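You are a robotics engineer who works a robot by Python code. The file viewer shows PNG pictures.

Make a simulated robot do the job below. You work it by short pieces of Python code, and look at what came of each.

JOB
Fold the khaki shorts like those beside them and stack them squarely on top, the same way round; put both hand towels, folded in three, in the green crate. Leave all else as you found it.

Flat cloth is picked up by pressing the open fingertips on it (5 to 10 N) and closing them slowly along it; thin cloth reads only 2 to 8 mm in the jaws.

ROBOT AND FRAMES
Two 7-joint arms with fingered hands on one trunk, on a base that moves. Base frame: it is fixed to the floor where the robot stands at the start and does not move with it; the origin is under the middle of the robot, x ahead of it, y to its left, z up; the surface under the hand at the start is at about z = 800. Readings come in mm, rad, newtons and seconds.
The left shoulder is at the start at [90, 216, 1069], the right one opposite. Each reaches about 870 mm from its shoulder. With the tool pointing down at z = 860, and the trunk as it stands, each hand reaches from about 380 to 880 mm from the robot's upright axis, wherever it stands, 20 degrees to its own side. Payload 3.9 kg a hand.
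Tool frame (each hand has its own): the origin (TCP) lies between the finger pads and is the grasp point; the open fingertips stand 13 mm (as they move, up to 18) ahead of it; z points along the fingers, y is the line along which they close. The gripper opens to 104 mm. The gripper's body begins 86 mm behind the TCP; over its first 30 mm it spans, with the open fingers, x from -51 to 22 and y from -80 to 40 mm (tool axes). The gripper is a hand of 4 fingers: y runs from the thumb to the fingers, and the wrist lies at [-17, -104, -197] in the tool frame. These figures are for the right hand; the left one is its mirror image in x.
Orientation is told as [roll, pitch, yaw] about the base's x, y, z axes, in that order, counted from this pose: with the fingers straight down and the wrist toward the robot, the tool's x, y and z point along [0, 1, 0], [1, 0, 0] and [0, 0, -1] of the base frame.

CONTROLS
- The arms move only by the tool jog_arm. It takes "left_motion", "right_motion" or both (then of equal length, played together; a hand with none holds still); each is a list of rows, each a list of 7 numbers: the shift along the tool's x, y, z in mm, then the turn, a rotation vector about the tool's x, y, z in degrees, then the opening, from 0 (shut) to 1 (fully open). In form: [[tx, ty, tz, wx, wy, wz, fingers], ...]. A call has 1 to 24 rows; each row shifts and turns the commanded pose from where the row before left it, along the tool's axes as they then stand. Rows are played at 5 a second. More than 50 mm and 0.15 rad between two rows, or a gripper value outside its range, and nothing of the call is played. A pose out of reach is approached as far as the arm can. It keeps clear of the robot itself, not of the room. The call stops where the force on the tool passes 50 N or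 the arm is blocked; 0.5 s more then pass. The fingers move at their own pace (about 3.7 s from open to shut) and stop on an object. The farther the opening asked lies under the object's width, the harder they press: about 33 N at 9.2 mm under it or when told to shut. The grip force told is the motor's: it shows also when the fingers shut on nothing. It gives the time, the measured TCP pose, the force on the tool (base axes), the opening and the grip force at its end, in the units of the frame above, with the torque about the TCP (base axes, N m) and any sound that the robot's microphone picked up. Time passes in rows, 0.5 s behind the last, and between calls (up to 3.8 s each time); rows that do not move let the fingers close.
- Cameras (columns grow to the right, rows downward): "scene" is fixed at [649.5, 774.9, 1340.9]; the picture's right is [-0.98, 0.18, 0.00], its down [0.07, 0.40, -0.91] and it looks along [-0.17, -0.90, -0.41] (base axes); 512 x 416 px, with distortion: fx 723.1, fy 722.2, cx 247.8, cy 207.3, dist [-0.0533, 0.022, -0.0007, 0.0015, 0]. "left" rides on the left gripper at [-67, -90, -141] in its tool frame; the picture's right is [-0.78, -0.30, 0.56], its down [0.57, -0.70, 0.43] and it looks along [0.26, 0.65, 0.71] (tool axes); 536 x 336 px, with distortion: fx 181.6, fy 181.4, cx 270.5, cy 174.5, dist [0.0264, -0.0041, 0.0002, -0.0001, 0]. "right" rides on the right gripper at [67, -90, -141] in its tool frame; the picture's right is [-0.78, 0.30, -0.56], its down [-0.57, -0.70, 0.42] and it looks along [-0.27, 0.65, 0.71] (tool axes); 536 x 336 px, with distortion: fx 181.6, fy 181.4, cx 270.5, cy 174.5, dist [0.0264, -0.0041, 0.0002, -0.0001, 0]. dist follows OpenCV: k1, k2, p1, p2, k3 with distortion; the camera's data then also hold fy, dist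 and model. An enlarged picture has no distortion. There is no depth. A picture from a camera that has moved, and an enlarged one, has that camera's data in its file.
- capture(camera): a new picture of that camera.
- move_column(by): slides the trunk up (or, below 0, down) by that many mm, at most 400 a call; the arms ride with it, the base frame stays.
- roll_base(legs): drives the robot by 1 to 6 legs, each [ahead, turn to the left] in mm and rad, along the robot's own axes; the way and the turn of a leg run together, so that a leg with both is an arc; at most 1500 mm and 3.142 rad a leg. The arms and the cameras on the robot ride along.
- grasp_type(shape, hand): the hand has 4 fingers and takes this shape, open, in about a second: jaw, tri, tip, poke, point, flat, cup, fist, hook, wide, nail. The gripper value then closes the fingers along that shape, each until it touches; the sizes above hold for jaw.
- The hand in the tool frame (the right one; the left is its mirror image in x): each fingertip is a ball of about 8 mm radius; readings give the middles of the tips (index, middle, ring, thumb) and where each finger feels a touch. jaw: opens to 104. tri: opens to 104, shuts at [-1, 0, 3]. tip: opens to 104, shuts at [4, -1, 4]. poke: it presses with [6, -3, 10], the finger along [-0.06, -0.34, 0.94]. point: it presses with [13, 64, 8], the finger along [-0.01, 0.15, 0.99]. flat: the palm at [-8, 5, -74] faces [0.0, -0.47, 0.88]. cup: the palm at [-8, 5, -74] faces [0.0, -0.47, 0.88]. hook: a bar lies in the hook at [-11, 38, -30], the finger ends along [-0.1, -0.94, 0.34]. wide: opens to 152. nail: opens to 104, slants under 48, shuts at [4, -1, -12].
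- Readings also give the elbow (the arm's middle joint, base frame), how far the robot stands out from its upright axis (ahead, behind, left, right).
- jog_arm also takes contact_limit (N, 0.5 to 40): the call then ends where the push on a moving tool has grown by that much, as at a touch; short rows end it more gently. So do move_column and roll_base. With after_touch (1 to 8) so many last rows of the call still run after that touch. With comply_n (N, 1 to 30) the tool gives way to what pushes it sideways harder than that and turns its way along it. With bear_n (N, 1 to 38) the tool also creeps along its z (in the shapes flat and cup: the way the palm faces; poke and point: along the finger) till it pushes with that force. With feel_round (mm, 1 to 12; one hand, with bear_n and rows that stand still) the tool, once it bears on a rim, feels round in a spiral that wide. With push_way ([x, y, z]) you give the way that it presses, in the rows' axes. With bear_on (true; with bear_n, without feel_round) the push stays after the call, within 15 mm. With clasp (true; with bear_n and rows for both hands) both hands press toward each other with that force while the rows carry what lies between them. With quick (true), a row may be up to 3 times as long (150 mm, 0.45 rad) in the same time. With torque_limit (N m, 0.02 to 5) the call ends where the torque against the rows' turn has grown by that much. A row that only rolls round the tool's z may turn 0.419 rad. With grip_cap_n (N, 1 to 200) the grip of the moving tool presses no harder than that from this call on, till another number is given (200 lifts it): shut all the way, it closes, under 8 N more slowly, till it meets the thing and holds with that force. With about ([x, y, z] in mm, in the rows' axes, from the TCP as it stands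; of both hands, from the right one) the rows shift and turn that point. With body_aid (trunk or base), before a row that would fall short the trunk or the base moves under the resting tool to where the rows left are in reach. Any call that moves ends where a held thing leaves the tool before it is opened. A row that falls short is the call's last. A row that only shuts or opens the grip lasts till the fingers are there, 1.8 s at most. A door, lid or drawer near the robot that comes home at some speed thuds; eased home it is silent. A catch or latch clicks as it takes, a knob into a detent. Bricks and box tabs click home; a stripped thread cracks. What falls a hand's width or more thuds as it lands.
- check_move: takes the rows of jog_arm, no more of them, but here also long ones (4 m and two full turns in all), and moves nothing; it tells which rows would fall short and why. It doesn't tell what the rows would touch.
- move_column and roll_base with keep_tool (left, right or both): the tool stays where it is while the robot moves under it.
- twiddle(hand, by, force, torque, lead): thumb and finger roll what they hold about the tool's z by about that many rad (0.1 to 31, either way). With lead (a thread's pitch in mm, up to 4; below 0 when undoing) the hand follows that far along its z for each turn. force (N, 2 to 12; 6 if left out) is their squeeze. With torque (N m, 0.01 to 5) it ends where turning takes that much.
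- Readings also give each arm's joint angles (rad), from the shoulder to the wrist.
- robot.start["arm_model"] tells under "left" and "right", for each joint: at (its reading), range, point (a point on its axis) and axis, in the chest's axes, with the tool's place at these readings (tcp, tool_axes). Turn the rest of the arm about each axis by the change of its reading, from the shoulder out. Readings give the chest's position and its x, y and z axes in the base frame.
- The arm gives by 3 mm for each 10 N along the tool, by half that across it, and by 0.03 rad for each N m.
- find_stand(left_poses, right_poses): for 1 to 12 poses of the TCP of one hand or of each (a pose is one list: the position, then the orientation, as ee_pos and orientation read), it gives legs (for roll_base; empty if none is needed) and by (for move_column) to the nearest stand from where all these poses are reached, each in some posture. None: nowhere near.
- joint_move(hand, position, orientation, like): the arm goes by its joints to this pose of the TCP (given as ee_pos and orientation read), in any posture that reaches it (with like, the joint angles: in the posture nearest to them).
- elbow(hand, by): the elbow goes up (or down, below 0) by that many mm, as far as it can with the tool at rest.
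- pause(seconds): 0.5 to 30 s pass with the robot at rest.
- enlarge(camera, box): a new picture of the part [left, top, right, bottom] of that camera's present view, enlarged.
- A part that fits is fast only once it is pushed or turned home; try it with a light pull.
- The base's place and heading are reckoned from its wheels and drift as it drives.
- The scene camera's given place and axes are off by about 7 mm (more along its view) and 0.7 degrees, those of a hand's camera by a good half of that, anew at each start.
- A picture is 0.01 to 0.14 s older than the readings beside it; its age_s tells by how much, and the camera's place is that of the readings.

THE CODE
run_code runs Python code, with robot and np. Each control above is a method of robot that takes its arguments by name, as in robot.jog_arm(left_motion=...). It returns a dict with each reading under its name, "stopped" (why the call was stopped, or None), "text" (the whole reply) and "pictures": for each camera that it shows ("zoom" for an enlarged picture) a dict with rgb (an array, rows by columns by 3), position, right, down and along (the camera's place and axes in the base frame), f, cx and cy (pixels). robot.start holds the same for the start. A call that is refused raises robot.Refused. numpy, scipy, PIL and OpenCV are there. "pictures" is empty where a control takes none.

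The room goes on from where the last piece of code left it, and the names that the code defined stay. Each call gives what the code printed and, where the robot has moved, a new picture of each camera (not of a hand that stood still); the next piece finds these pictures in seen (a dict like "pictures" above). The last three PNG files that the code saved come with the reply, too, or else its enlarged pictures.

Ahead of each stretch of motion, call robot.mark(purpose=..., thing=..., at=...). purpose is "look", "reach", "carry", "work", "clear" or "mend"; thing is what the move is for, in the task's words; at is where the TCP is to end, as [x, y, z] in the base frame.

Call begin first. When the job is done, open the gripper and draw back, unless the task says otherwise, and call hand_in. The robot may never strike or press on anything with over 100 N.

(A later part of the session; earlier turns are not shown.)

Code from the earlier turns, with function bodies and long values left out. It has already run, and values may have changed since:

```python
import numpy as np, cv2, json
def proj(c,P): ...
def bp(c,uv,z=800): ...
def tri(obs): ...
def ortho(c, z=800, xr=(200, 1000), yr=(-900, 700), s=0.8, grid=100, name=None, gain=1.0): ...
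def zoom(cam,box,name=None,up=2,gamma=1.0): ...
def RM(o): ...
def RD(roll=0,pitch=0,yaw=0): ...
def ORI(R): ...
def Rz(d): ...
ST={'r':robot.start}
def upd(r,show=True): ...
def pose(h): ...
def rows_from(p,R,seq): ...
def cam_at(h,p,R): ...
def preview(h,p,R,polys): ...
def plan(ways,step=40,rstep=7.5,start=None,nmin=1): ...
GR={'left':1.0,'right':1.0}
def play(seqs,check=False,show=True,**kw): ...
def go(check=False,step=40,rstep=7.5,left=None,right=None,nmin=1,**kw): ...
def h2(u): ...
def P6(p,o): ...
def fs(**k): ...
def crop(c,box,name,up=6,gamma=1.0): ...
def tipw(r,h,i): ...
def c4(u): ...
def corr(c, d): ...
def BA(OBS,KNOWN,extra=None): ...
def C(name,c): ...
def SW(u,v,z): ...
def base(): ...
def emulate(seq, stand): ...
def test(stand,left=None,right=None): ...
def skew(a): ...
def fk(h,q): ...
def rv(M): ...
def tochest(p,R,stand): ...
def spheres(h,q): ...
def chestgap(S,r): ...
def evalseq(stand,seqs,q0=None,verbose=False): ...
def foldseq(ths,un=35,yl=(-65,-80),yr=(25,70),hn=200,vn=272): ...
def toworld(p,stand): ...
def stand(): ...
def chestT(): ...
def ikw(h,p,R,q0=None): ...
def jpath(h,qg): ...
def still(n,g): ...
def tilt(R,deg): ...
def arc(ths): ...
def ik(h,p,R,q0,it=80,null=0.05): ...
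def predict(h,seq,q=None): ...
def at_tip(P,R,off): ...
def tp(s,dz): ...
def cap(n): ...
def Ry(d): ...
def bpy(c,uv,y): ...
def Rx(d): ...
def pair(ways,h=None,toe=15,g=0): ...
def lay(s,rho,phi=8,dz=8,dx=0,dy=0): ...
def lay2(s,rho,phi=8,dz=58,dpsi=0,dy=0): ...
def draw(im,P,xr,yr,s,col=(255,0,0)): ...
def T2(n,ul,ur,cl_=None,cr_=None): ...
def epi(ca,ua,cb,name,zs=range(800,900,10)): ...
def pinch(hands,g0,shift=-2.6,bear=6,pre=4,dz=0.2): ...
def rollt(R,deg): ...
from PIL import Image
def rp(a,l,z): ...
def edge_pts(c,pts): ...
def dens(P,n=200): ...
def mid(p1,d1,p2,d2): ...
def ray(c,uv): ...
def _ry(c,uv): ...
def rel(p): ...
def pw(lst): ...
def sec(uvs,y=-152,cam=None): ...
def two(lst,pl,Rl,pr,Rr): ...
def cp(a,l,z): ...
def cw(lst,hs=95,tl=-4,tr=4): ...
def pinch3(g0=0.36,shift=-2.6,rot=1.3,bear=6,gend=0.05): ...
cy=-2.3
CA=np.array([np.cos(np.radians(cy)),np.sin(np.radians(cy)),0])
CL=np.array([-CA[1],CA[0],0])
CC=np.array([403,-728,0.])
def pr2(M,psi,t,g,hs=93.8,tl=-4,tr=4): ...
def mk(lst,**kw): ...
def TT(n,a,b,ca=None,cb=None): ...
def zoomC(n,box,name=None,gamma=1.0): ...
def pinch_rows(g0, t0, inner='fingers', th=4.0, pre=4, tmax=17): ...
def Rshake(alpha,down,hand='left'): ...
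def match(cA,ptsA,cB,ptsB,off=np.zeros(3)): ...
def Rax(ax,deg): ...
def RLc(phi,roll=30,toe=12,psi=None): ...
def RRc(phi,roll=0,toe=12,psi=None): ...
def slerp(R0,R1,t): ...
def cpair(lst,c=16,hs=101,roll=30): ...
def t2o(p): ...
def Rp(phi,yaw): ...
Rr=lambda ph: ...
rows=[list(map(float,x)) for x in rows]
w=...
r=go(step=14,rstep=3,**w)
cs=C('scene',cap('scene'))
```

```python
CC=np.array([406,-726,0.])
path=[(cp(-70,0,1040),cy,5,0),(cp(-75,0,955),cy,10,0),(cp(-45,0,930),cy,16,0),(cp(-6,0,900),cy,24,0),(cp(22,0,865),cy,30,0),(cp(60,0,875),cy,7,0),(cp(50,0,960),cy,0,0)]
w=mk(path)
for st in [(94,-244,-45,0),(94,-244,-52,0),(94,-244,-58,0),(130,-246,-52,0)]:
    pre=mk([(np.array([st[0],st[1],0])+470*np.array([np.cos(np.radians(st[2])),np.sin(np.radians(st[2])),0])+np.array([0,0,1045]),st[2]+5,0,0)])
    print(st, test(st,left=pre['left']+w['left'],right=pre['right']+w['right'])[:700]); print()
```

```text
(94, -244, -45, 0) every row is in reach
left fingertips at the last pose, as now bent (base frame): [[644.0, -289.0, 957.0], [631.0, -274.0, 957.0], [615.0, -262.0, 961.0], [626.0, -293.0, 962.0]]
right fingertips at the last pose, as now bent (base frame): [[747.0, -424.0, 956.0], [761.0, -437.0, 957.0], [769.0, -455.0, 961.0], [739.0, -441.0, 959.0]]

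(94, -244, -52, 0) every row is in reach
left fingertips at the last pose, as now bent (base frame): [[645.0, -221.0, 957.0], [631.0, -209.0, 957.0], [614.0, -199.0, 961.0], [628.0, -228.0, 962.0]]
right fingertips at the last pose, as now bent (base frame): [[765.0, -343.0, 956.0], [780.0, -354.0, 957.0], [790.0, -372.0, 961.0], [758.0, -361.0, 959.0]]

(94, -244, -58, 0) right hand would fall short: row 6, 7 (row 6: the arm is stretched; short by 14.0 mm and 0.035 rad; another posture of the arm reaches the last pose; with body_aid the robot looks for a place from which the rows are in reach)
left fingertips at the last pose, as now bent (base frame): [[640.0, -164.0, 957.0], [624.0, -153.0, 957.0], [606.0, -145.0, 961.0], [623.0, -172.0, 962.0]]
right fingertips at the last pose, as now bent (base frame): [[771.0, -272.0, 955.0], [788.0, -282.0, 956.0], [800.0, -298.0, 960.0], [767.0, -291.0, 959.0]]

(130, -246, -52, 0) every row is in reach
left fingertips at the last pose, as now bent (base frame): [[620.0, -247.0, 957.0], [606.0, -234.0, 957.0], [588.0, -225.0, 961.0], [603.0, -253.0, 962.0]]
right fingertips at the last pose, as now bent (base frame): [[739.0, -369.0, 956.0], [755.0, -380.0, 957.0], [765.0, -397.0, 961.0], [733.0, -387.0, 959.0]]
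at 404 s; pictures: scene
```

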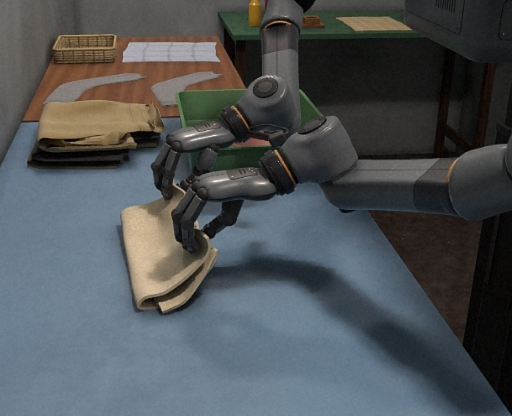

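```python
for hd in (-30,-36,-42,-48):
    out=[]
    for d in [(0,0),(30,0),(-30,0),(0,25),(0,-25),(25,-25)]:
        CC=np.array([406+d[0],-726+d[1],0.])
        path=[(cp(-70,0,1040),cy,5,0),(cp(-75,0,955),cy,10,0),(cp(-45,0,930),cy,16,0),(cp(-6,0,900),cy,24,0),(cp(22,0,858),cy,30,0),(cp(62,0,870),cy,7,0),(cp(50,0,960),cy,0,0)]
        w=mk(path); st=(94,-244,hd,0)
        pre=mk([(np.array([st[0],st[1],0])+480*np.array([np.cos(np.radians(st[2])),np.sin(np.radians(st[2])),0])+np.array([0,0,1045]),st[2]+5,0,0)])
        t=test(st,left=pre['left']+w['left'],right=pre['right']+w['right'])
        out.append('ok' if 'short' not in t else t[:110].replace('\n',' '))
    print(hd,out)
CC=np.array([406,-726,0.])
```

```text
-30 ['ok', 'ok', 'ok', 'ok', 'ok', 'ok']
-36 ['ok', 'ok', 'ok', 'ok', 'ok', 'ok']
-42 ['ok', 'ok', 'ok', 'ok', 'ok', 'ok']
-48 ['ok', 'ok', 'ok', 'ok', 'ok', 'right hand would fall short: row 6 (row 6: the arm is stretched; short by 11.0 mm and 0.017 rad; another postu']
at 404 s; pictures: scene
```

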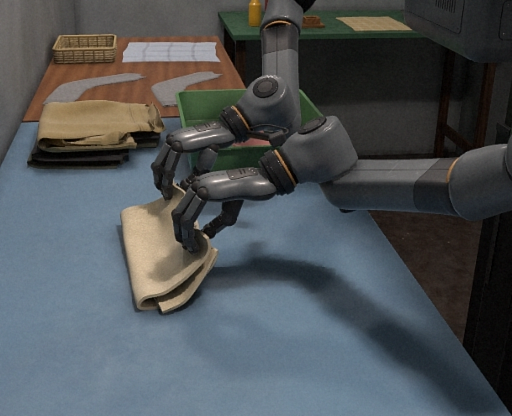

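```python
for hd in (-3.2,-12,-22):
    path=[(cp(-70,0,1040),cy,5,0),(cp(-75,0,955),cy,10,0),(cp(-45,0,930),cy,16,0),(cp(-6,0,900),cy,24,0),(cp(22,0,858),cy,30,0),(cp(62,0,870),cy,7,0),(cp(50,0,960),cy,0,0)]
    w=mk(path); st=(94,-244,hd,0)
    pre=mk([(np.array([st[0],st[1],0])+480*np.array([np.cos(np.radians(st[2])),np.sin(np.radians(st[2])),0])+np.array([0,0,1045]),st[2]+5,0,0)])
    print(hd,test(st,left=pre['left']+w['left'],right=pre['right']+w['right'])[:260].replace('\n',' '))
w=mk([((624,-240,905),4,-18,0),((634,-241,945),4,-10,0),((612,-255,1000),4,-3,0),((566,-290,1045),4,0,0)],hs=93.6,tl=-5,tr=3)
res=go(check=True,step=22,rstep=4,**w)
if 'short' not in res['text']:
    robot.mark(purpose='carry',thing='cream hand towel, folded: to the green crate',at=[float(v) for v in w['right'][-1][0]])
    r=go(step=22,rstep=4,**w)
    for h in ('left','right'): print(h,r[h+'_fingertips'])
    z3=zoomC('scene',[105,30,305,230],'z3.png')
```

```text
-3.2 left hand would fall short: row 2, 3, 4, 5, 6, 7, 8 (row 2: the arm would meet the other arm; short by 310.0 mm and 0.07 rad; no clear posture reaches the last pose from here; it does with the tool turned by [-0.332, 0.401, 0.0] rad about the base axes; with b
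-12 left hand would fall short: row 2, 3, 4, 5, 6, 7, 8 (row 2: the arm would meet the robot's body; short by 33.0 mm and 0.0 rad; no clear posture reaches the last pose from here; it does with the tool turned by [-0.262, -0.017, 0.0] rad about the base axes; with
-22 every row is in reach left fingertips at the last pose, as now bent (base frame): [[583.0, -500.0, 958.0], [577.0, -482.0, 958.0], [567.0, -464.0, 962.0], [565.0, -497.0, 963.0]] right fingertips at the last pose, as now bent (base frame): [[624.0, -665.0, 956
10 rows; every row is in reach
left fingertips at the last pose, as now bent (base frame): [[575.0, -205.0, 1042.0], [573.0, -186.0, 1042.0], [567.0, -167.0, 1046.0], [558.0, -197.0, 1047.0]]
right fingertips at the last pose, as now bent (base frame): [[581.0, -374.0, 1041.0], [584.0, -393.0, 1042.0], [579.0, -413.0, 1046.0], [564.0, -383.0, 1044.0]]
t 407.3 stopped: None
  left [560.3, -196.2, 1045.8] [-0.3, 0.3, -0.8] F [0.1, 0.1, -0.3] w 6.2 gf 33.4
  right [572.4, -383.3, 1045.0] [-0.1, -0.1, 6.8] F [0.7, 0.8, -0.5] w 1.6 gf 33.0
left [[-8.2, 12.3, 4.4], [11.0, 12.1, 4.7], [29.9, 5.1, -0.7], [-1.5, -3.1, 0.3]]
right [[7.9, 9.3, 4.0], [-11.2, 9.7, 3.2], [-30.7, 3.4, -0.4], [1.2, -9.2, 1.7]]
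at 407 s; pictures: scene, right, left, z3.png
```

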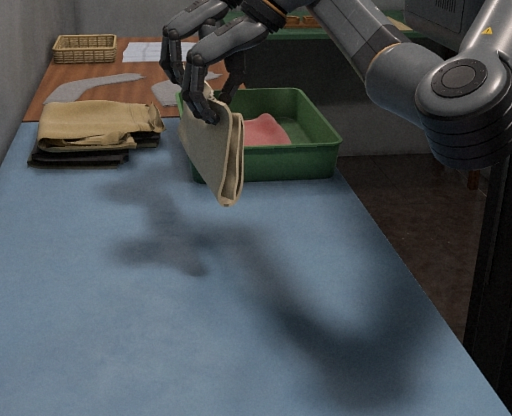

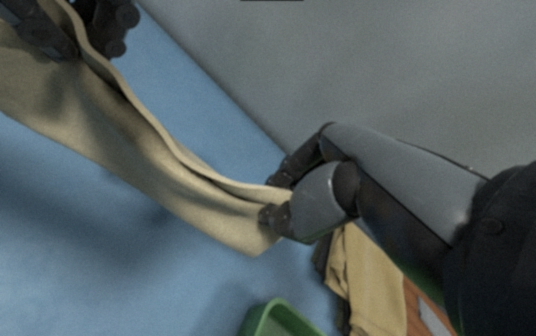

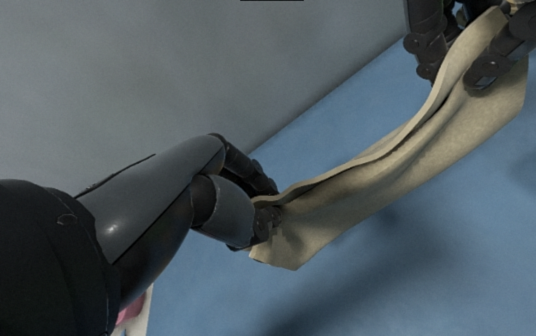

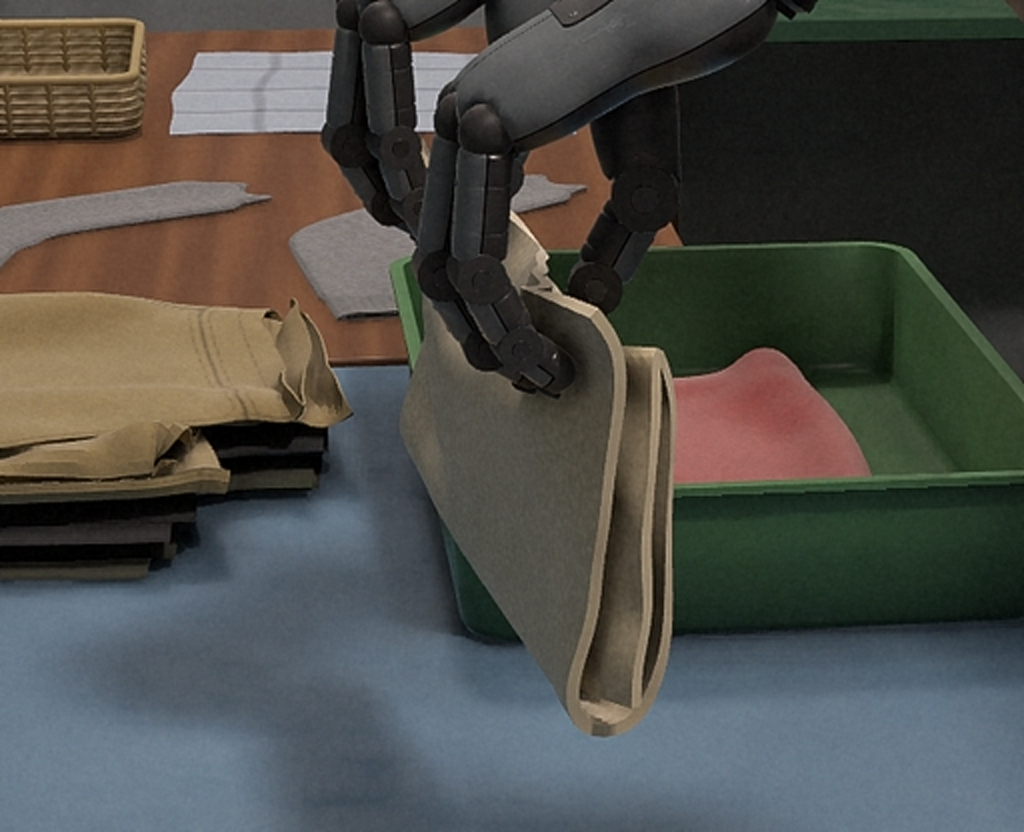

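```python
sec([(600,735),(655,352),(600,312),(637,700)],y=-148,cam=z3)
z1=zoomC('left',[420,0,536,110],'z1.png',gamma=0.6)
z2=zoomC('right',[10,0,140,110],'z2.png',gamma=0.6)
```

```text
[[554.0, 925.0], [535.0, 1060.0], [553.0, 1074.0], [541.0, 937.0]]
[136. 158. 295.]
at 408 s; pictures: z1.png, z2.png
```

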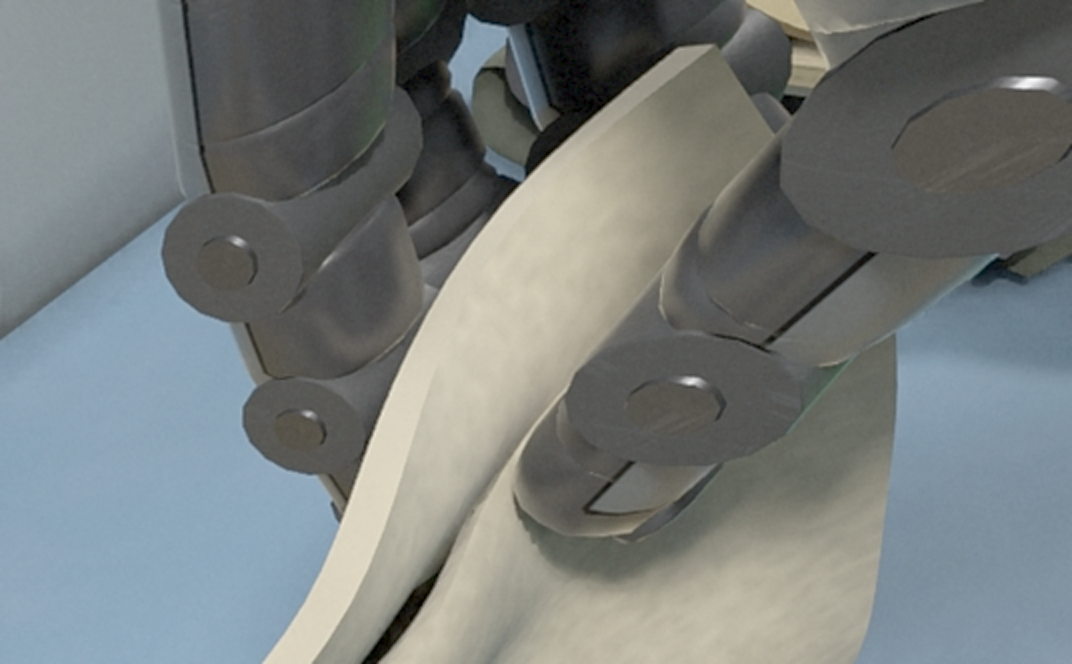

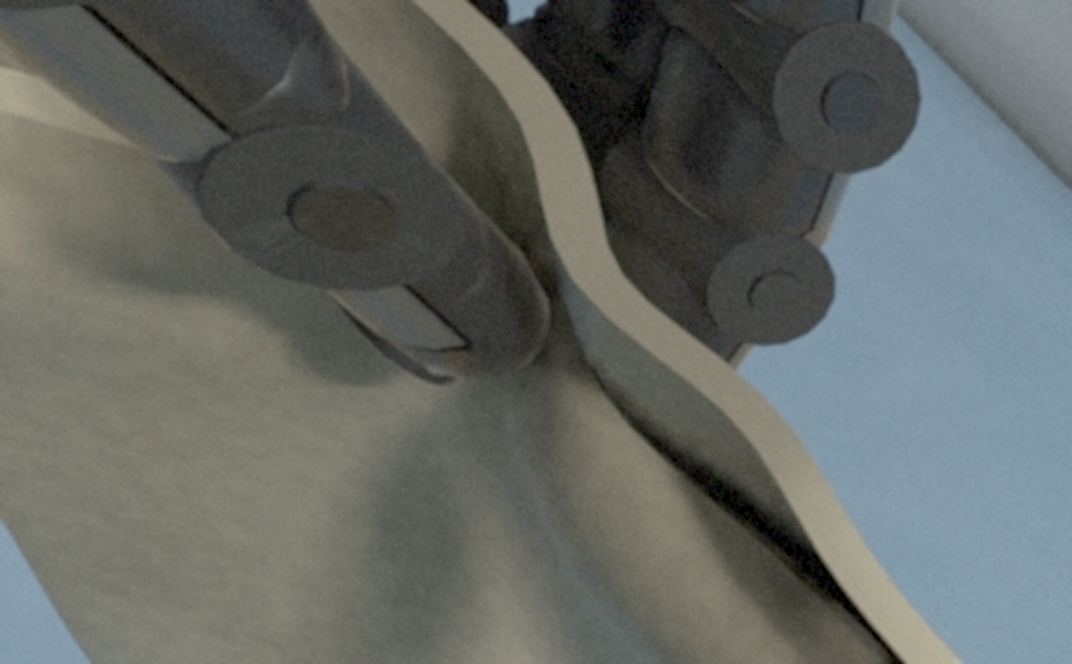

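```python
robot.mark(purpose='carry',thing='cream hand towel, folded: to the green crate',at=[400,-640,1045])
r=robot.roll_base(legs=[[0,-0.62]]); upd(r)
print(stand())
cl=C('left',cap('left')); cr=C('right',cap('right'))
a=ortho(cl,z=880,xr=(180,680),yr=(-1020,-440),s=1.3,grid=50,gain=1.3)
b=ortho(cr,z=880,xr=(180,680),yr=(-1020,-440),s=1.3,grid=50,gain=1.3)
Image.fromarray(np.hstack([a,b])).save('o.png')
```

```text
t 410.0 stopped: None
  left [508.7, -464.5, 1045.6] [-0.3, 0.3, -34.7] F [0.4, -0.3, -0.6] w 5.9 gf 33.4
  right [414.4, -625.9, 1045.6] [-0.1, -0.1, -27.1] F [0.3, 0.2, -0.3] w 1.2 gf 32.5
(93.9, -249.0, np.float64(-37.127665124477346), 239.9000000000001)
at 410 s; pictures: scene, right, left, o.png
```

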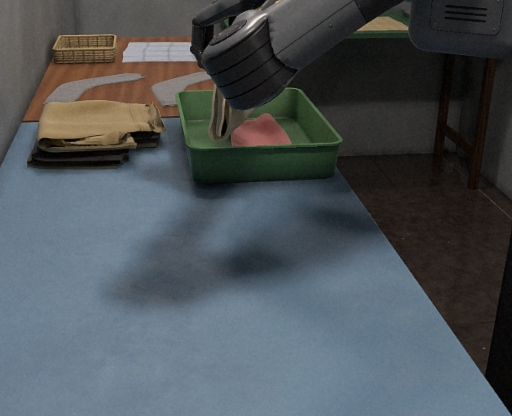

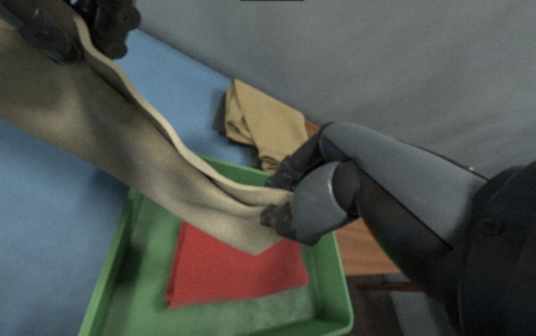

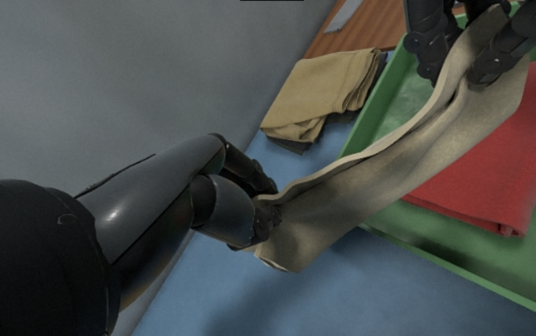

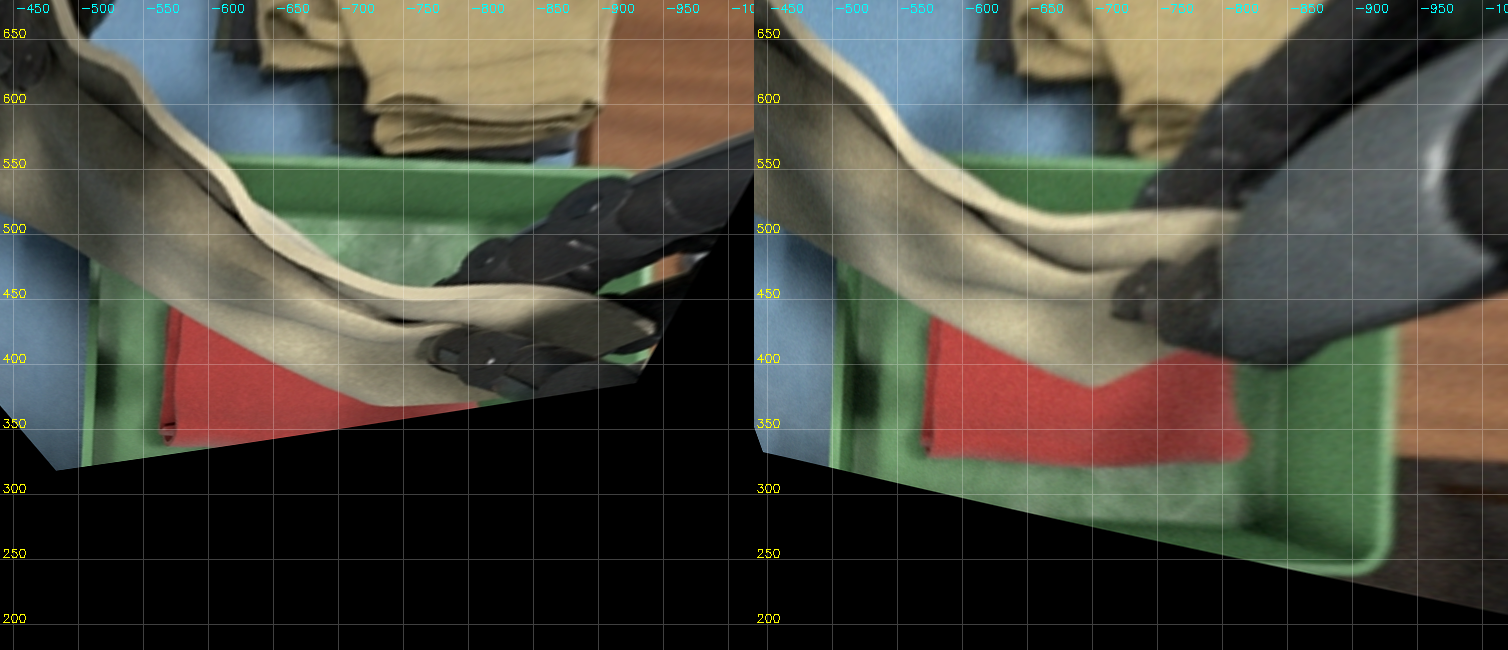

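```python
a=ortho(cl,z=820,xr=(220,620),yr=(-980,-480),s=1.5,grid=50,gain=1.3)
b=ortho(cr,z=820,xr=(220,620),yr=(-980,-480),s=1.5,grid=50,gain=1.3)
Image.fromarray(np.hstack([a,b])).save('o.png')
zc=zoomC('scene',[165,70,355,200],'z1.png')
print(ST['r']['left_joint angles'],ST['r']['right_joint angles'],ST['r']['left_elbow'],ST['r']['right_elbow'])
```

```text
[0.635, 0.848, -0.955, 2.414, 0.398, -1.723, 1.381] [1.152, 1.337, -1.431, 2.454, 0.646, -1.14, 1.457] [537.9, -73.9, 1140.1] [13.1, -764.9, 1305.1]
at 410 s; pictures: o.png, z1.png
```

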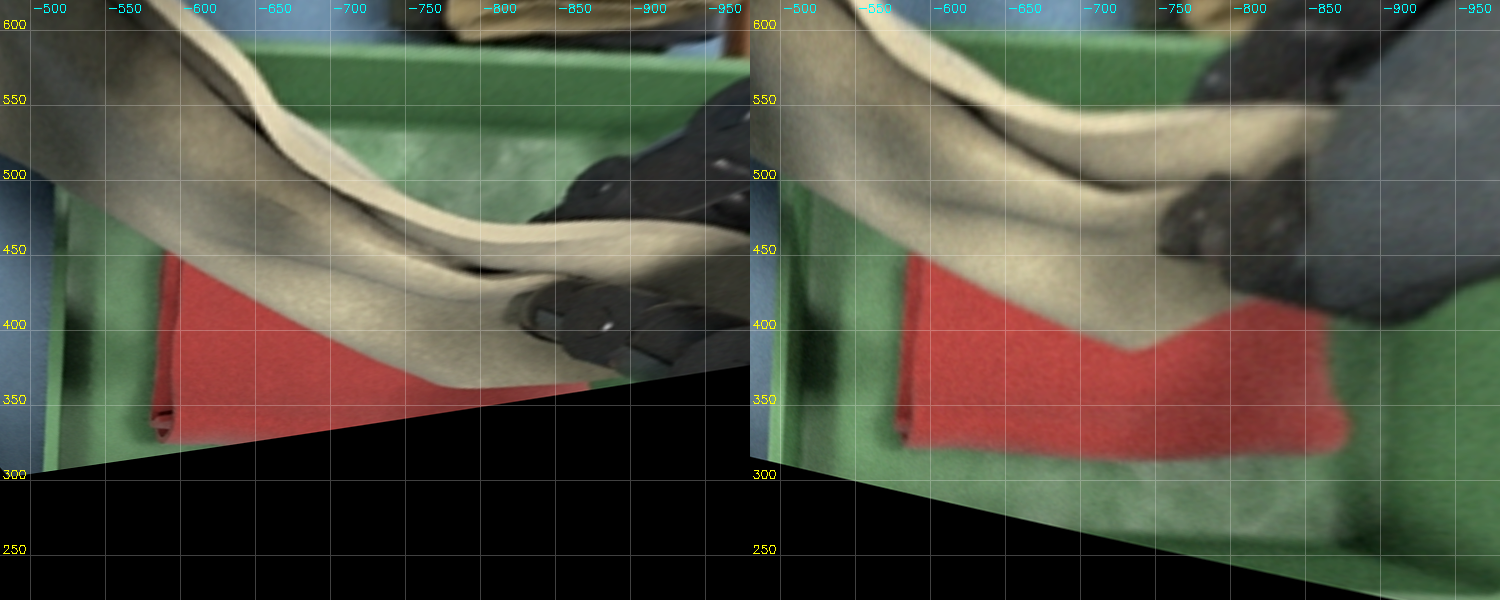

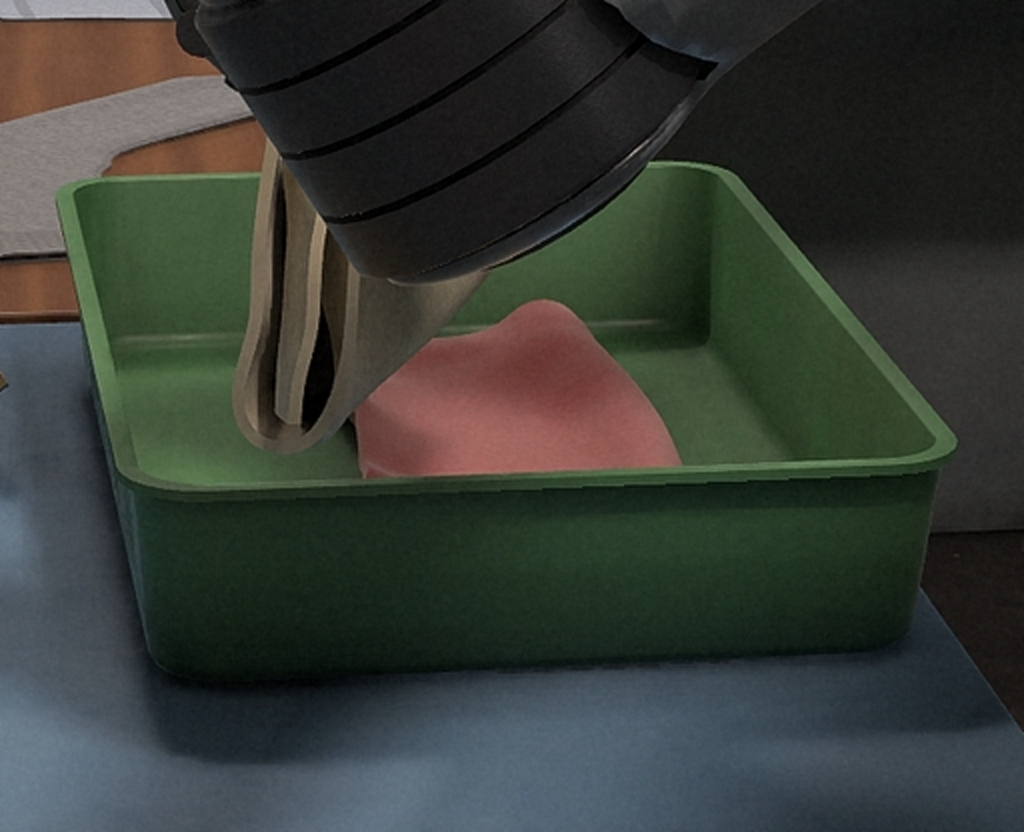

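```python
CC=np.array([402,-722,0.]); cy=-2.3
CA=np.array([np.cos(np.radians(cy)),np.sin(np.radians(cy)),0]); CL=np.array([-CA[1],CA[0],0])
kw=dict(hs=93.5,tl=-5,tr=3)
path1=[(np.array([405,-640,1042.]),-16,3,0),(cp(-52,8,1022),cy-1.5,6,0),(cp(-68,0,985),cy,9,0),(cp(-69,0,962),cy,10,0)]
path2=[(cp(-40,0,931),cy,16,0),(cp(1,0,901),cy,24,0),(cp(30,0,865),cy,30,0),(cp(64,0,874),cy,7,0),(cp(55,0,960),cy,0,0)]
res=go(check=True,step=30,rstep=5,**mk(path1+path2,**kw))
if 'short' not in res['text']:
    w=mk(path1,**kw)
    robot.mark(purpose='carry',thing='cream hand towel, folded: into the green crate',at=[float(v) for v in w['right'][-1][0]])
    r=go(step=24,rstep=4,**w)
    zc=zoomC('scene',[165,40,355,200],'z1.png')
    cl=C('left',cap('left')); cr=C('right',cap('right'))
    Image.fromarray(np.vstack([cl['rgb'],cr['rgb']])).resize((1072,1344),Image.BICUBIC).save('h.png')
```

```text
22 rows; every row is in reach
left fingertips at the last pose, as now bent (base frame): [[473.0, -641.0, 956.0], [473.0, -622.0, 956.0], [470.0, -602.0, 960.0], [457.0, -632.0, 960.0]]
right fingertips at the last pose, as now bent (base frame): [[462.0, -810.0, 956.0], [463.0, -828.0, 957.0], [457.0, -848.0, 959.0], [444.0, -820.0, 958.0]]
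t 413.2 stopped: None
  left [335.5, -626.3, 961.9] [-0.1, 10.0, -7.6] F [-0.1, -0.4, -0.4] w 3.1 gf 32.9
  right [328.8, -813.2, 961.4] [-0.1, 10.0, 0.9] F [0.3, 0.6, -0.2] w 1.2 gf 32.8
at 414 s; pictures: scene, right, left, z1.png, h.png
```

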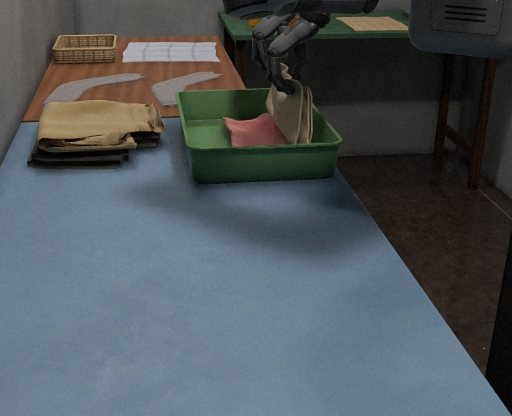

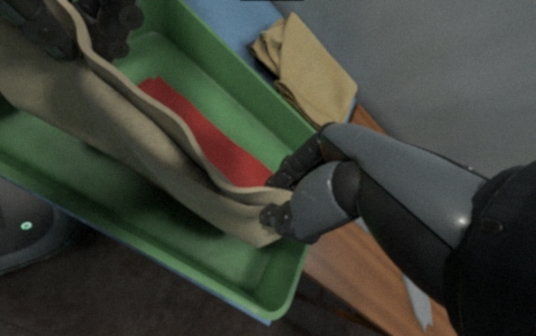

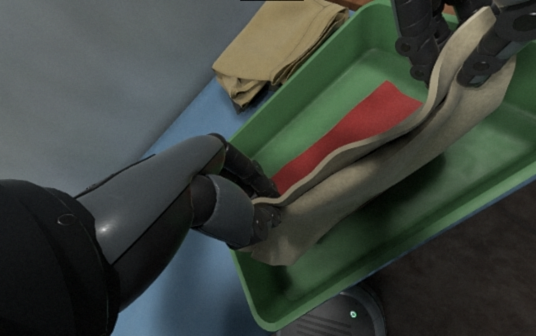

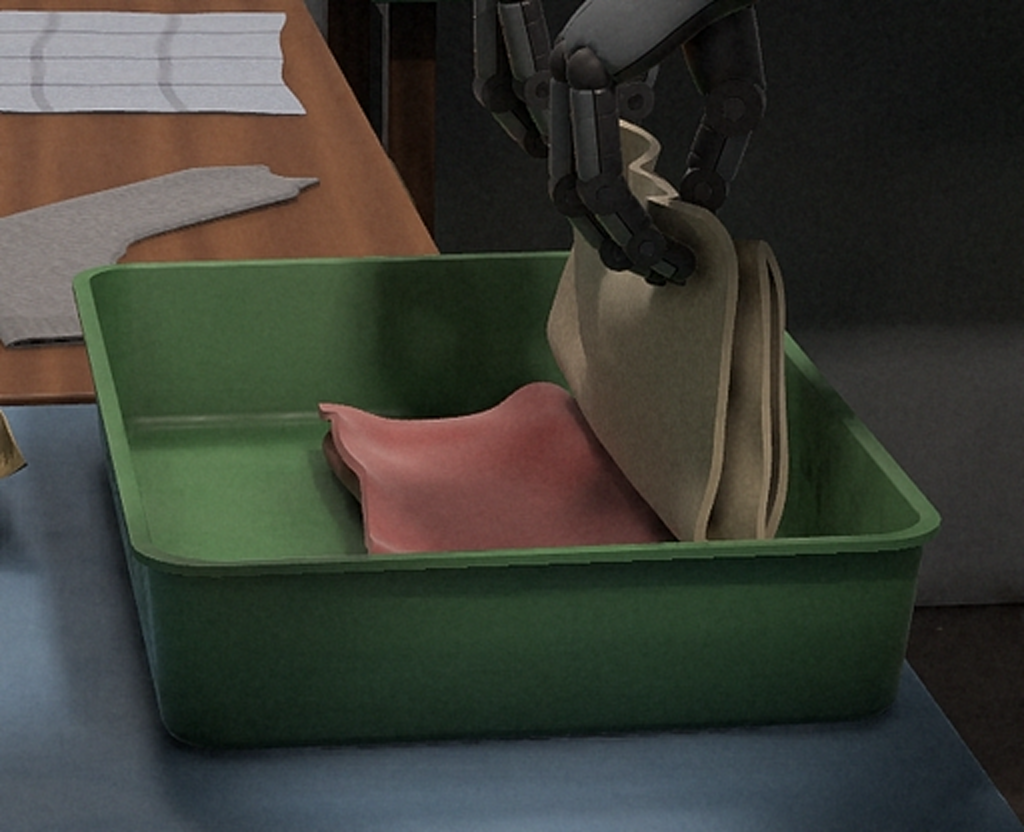

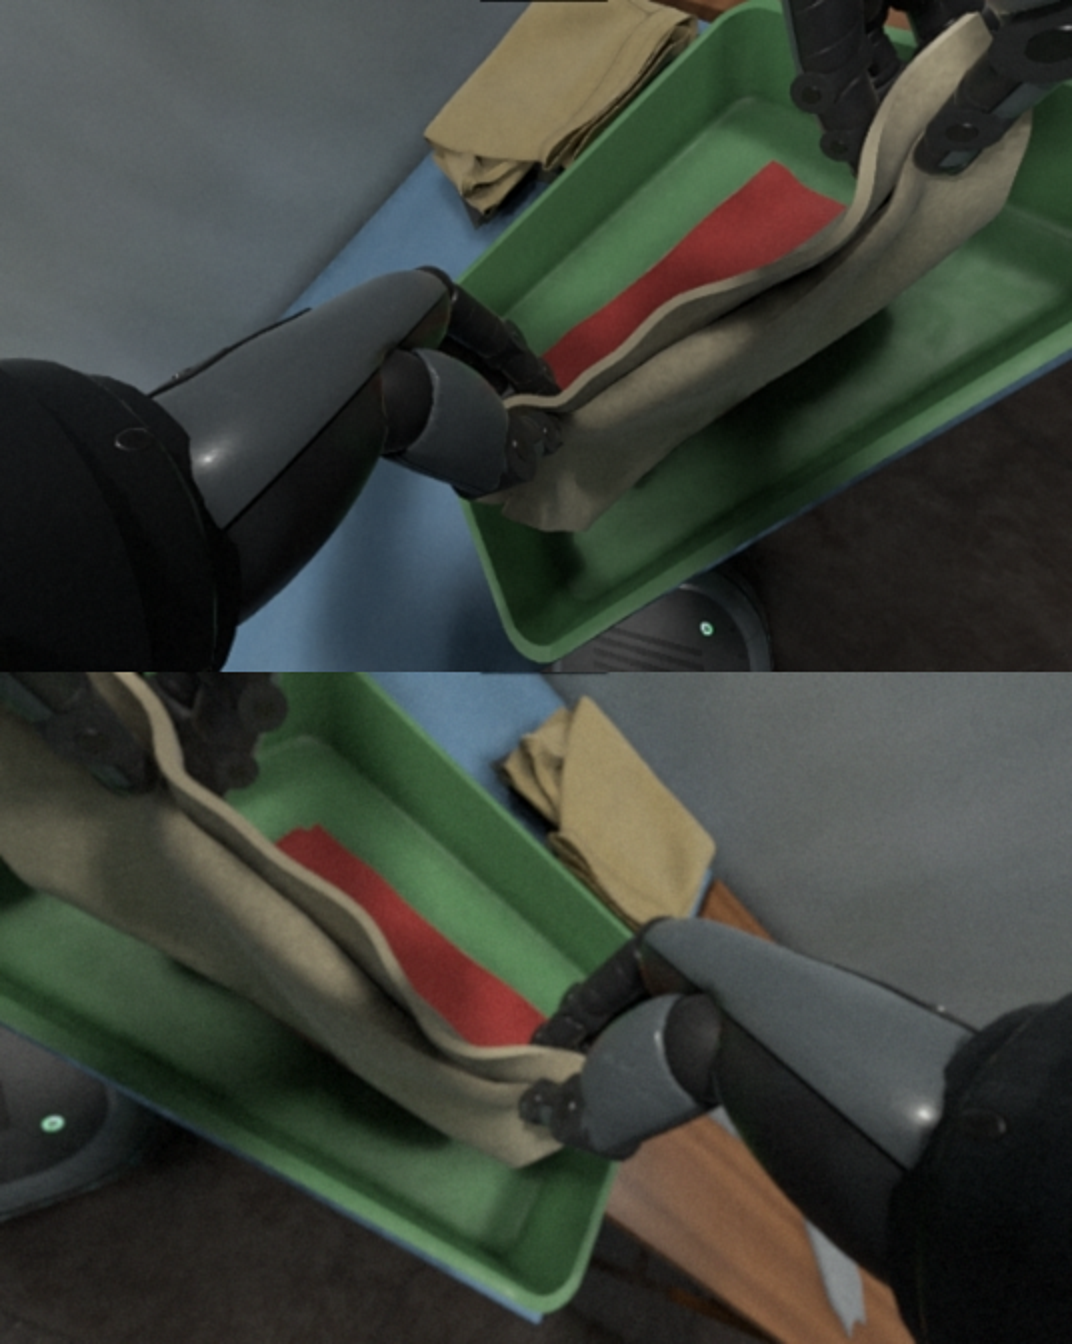

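```python
def t2o(p): return np.array(p)+np.array([39,7,0])
print('cream left end'); sec([(702,538),(740,538),(772,538),(735,300),(780,300)],y=-585,cam=zc)
print('cream right end'); sec([(547,330),(575,255)],y=-872,cam=zc)
print('red right end'); sec([(542,383),(575,400),(322,405)],y=-868,cam=zc)
cs=C('scene',cap('scene'))
print(t2o(bp(zc,[h2((678,540))],z=815)), t2o(bp(zc,[h2((372,552))],z=825)))
a=ortho(cl,z=835,xr=(220,620),yr=(-980,-480),s=1.5,grid=50,gain=1.6)
b=ortho(cr,z=835,xr=(220,620),yr=(-980,-480),s=1.5,grid=50,gain=1.6)
Image.fromarray(np.hstack([a,b])).save('o.png')
```

```text
cream left end
[[332.0, 856.0], [317.0, 855.0], [304.0, 855.0], [323.0, 952.0], [305.0, 951.0]]
[ 15.  28. 128. 145.]
cream right end
[[336.0, 858.0], [323.0, 893.0]]
[37.]
red right end
[[339.0, 834.0], [323.0, 826.0], [442.0, 829.0]]
[ 18. 137.]
[[ 313.7 -691.6  815. ]] [[ 449.1 -670.1  825. ]]
at 414 s; pictures: o.png
```

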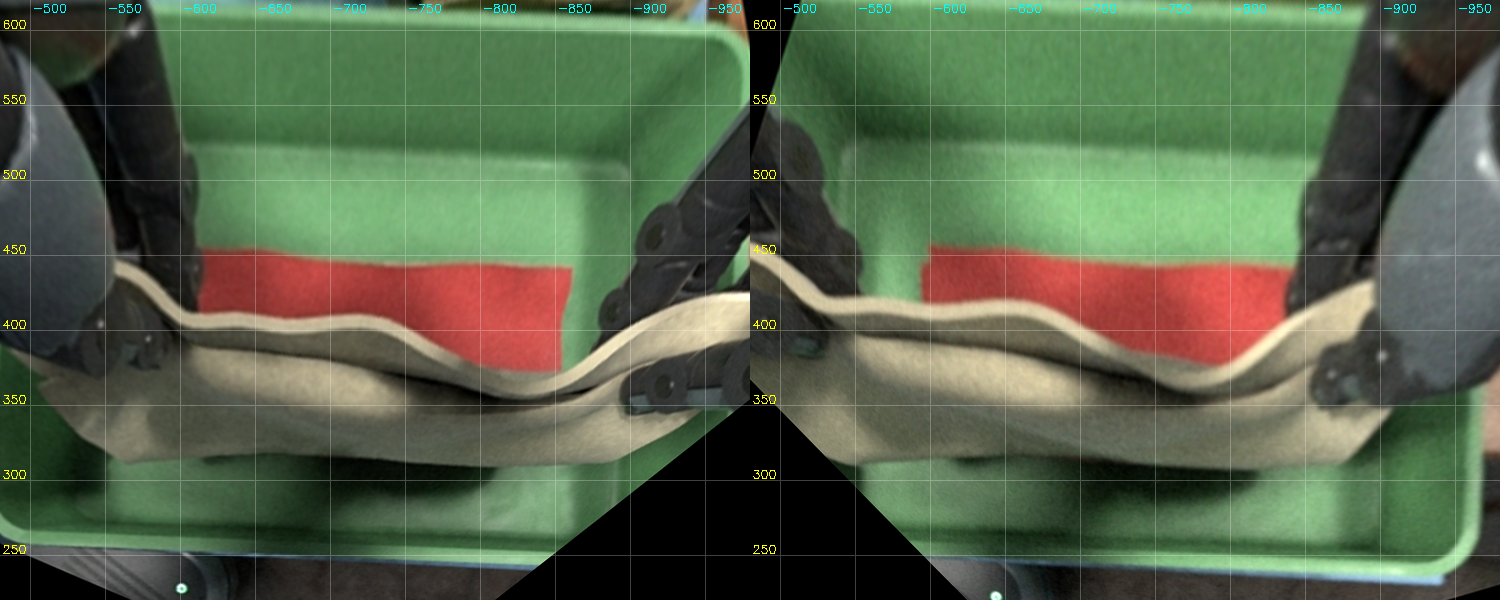

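```python
path2=[(cp(-56,1,956),cy-1,10,0),(cp(-50,1,944),cy-1,12,0),(cp(-28,1,926),cy-0.8,17,0),(cp(9,1,899),cy-0.4,24,0),(cp(35,1,867),cy,30,0)]
w=mk(path2,**kw)
res=go(check=True,step=14,rstep=3,**w)
if 'short' not in res['text']:
    robot.mark(purpose='carry',thing='cream hand towel, folded: lay it on the red one in the green crate',at=[float(v) for v in w['right'][-1][0]])
    r=go(step=14,rstep=3,**w)
    zc=zoomC('scene',[165,50,355,200],'z1.png')
    cl=C('left',cap('left')); cr=C('right',cap('right'))
    Image.fromarray(np.vstack([cl['rgb'],cr['rgb']])).resize((1072,1344),Image.BICUBIC).save('h.png')
    a=ortho(cl,z=840,xr=(220,620),yr=(-980,-480),s=1.5,grid=50,gain=1.6)
    b=ortho(cr,z=840,xr=(220,620),yr=(-980,-480),s=1.5,grid=50,gain=1.6)
    Image.fromarray(np.hstack([a,b])).save('o.png')
```

```text
11 rows; every row is in reach
left fingertips at the last pose, as now bent (base frame): [[450.0, -637.0, 857.0], [450.0, -618.0, 858.0], [449.0, -598.0, 865.0], [439.0, -627.0, 869.0]]
right fingertips at the last pose, as now bent (base frame): [[439.0, -809.0, 860.0], [441.0, -827.0, 860.0], [436.0, -846.0, 866.0], [426.0, -817.0, 870.0]]
t 417.2 stopped: None
  left [442.0, -628.0, 867.3] [0.4, 29.8, -6.8] F [0.1, -0.8, -0.2] w 2.7 gf 33.0
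  right [433.8, -816.1, 867.5] [0.4, 29.7, 0.6] F [0.5, 1.1, -0.1] w 0.4 gf 32.6
at 417 s; pictures: scene, right, left, z1.png, h.png, o.png
```

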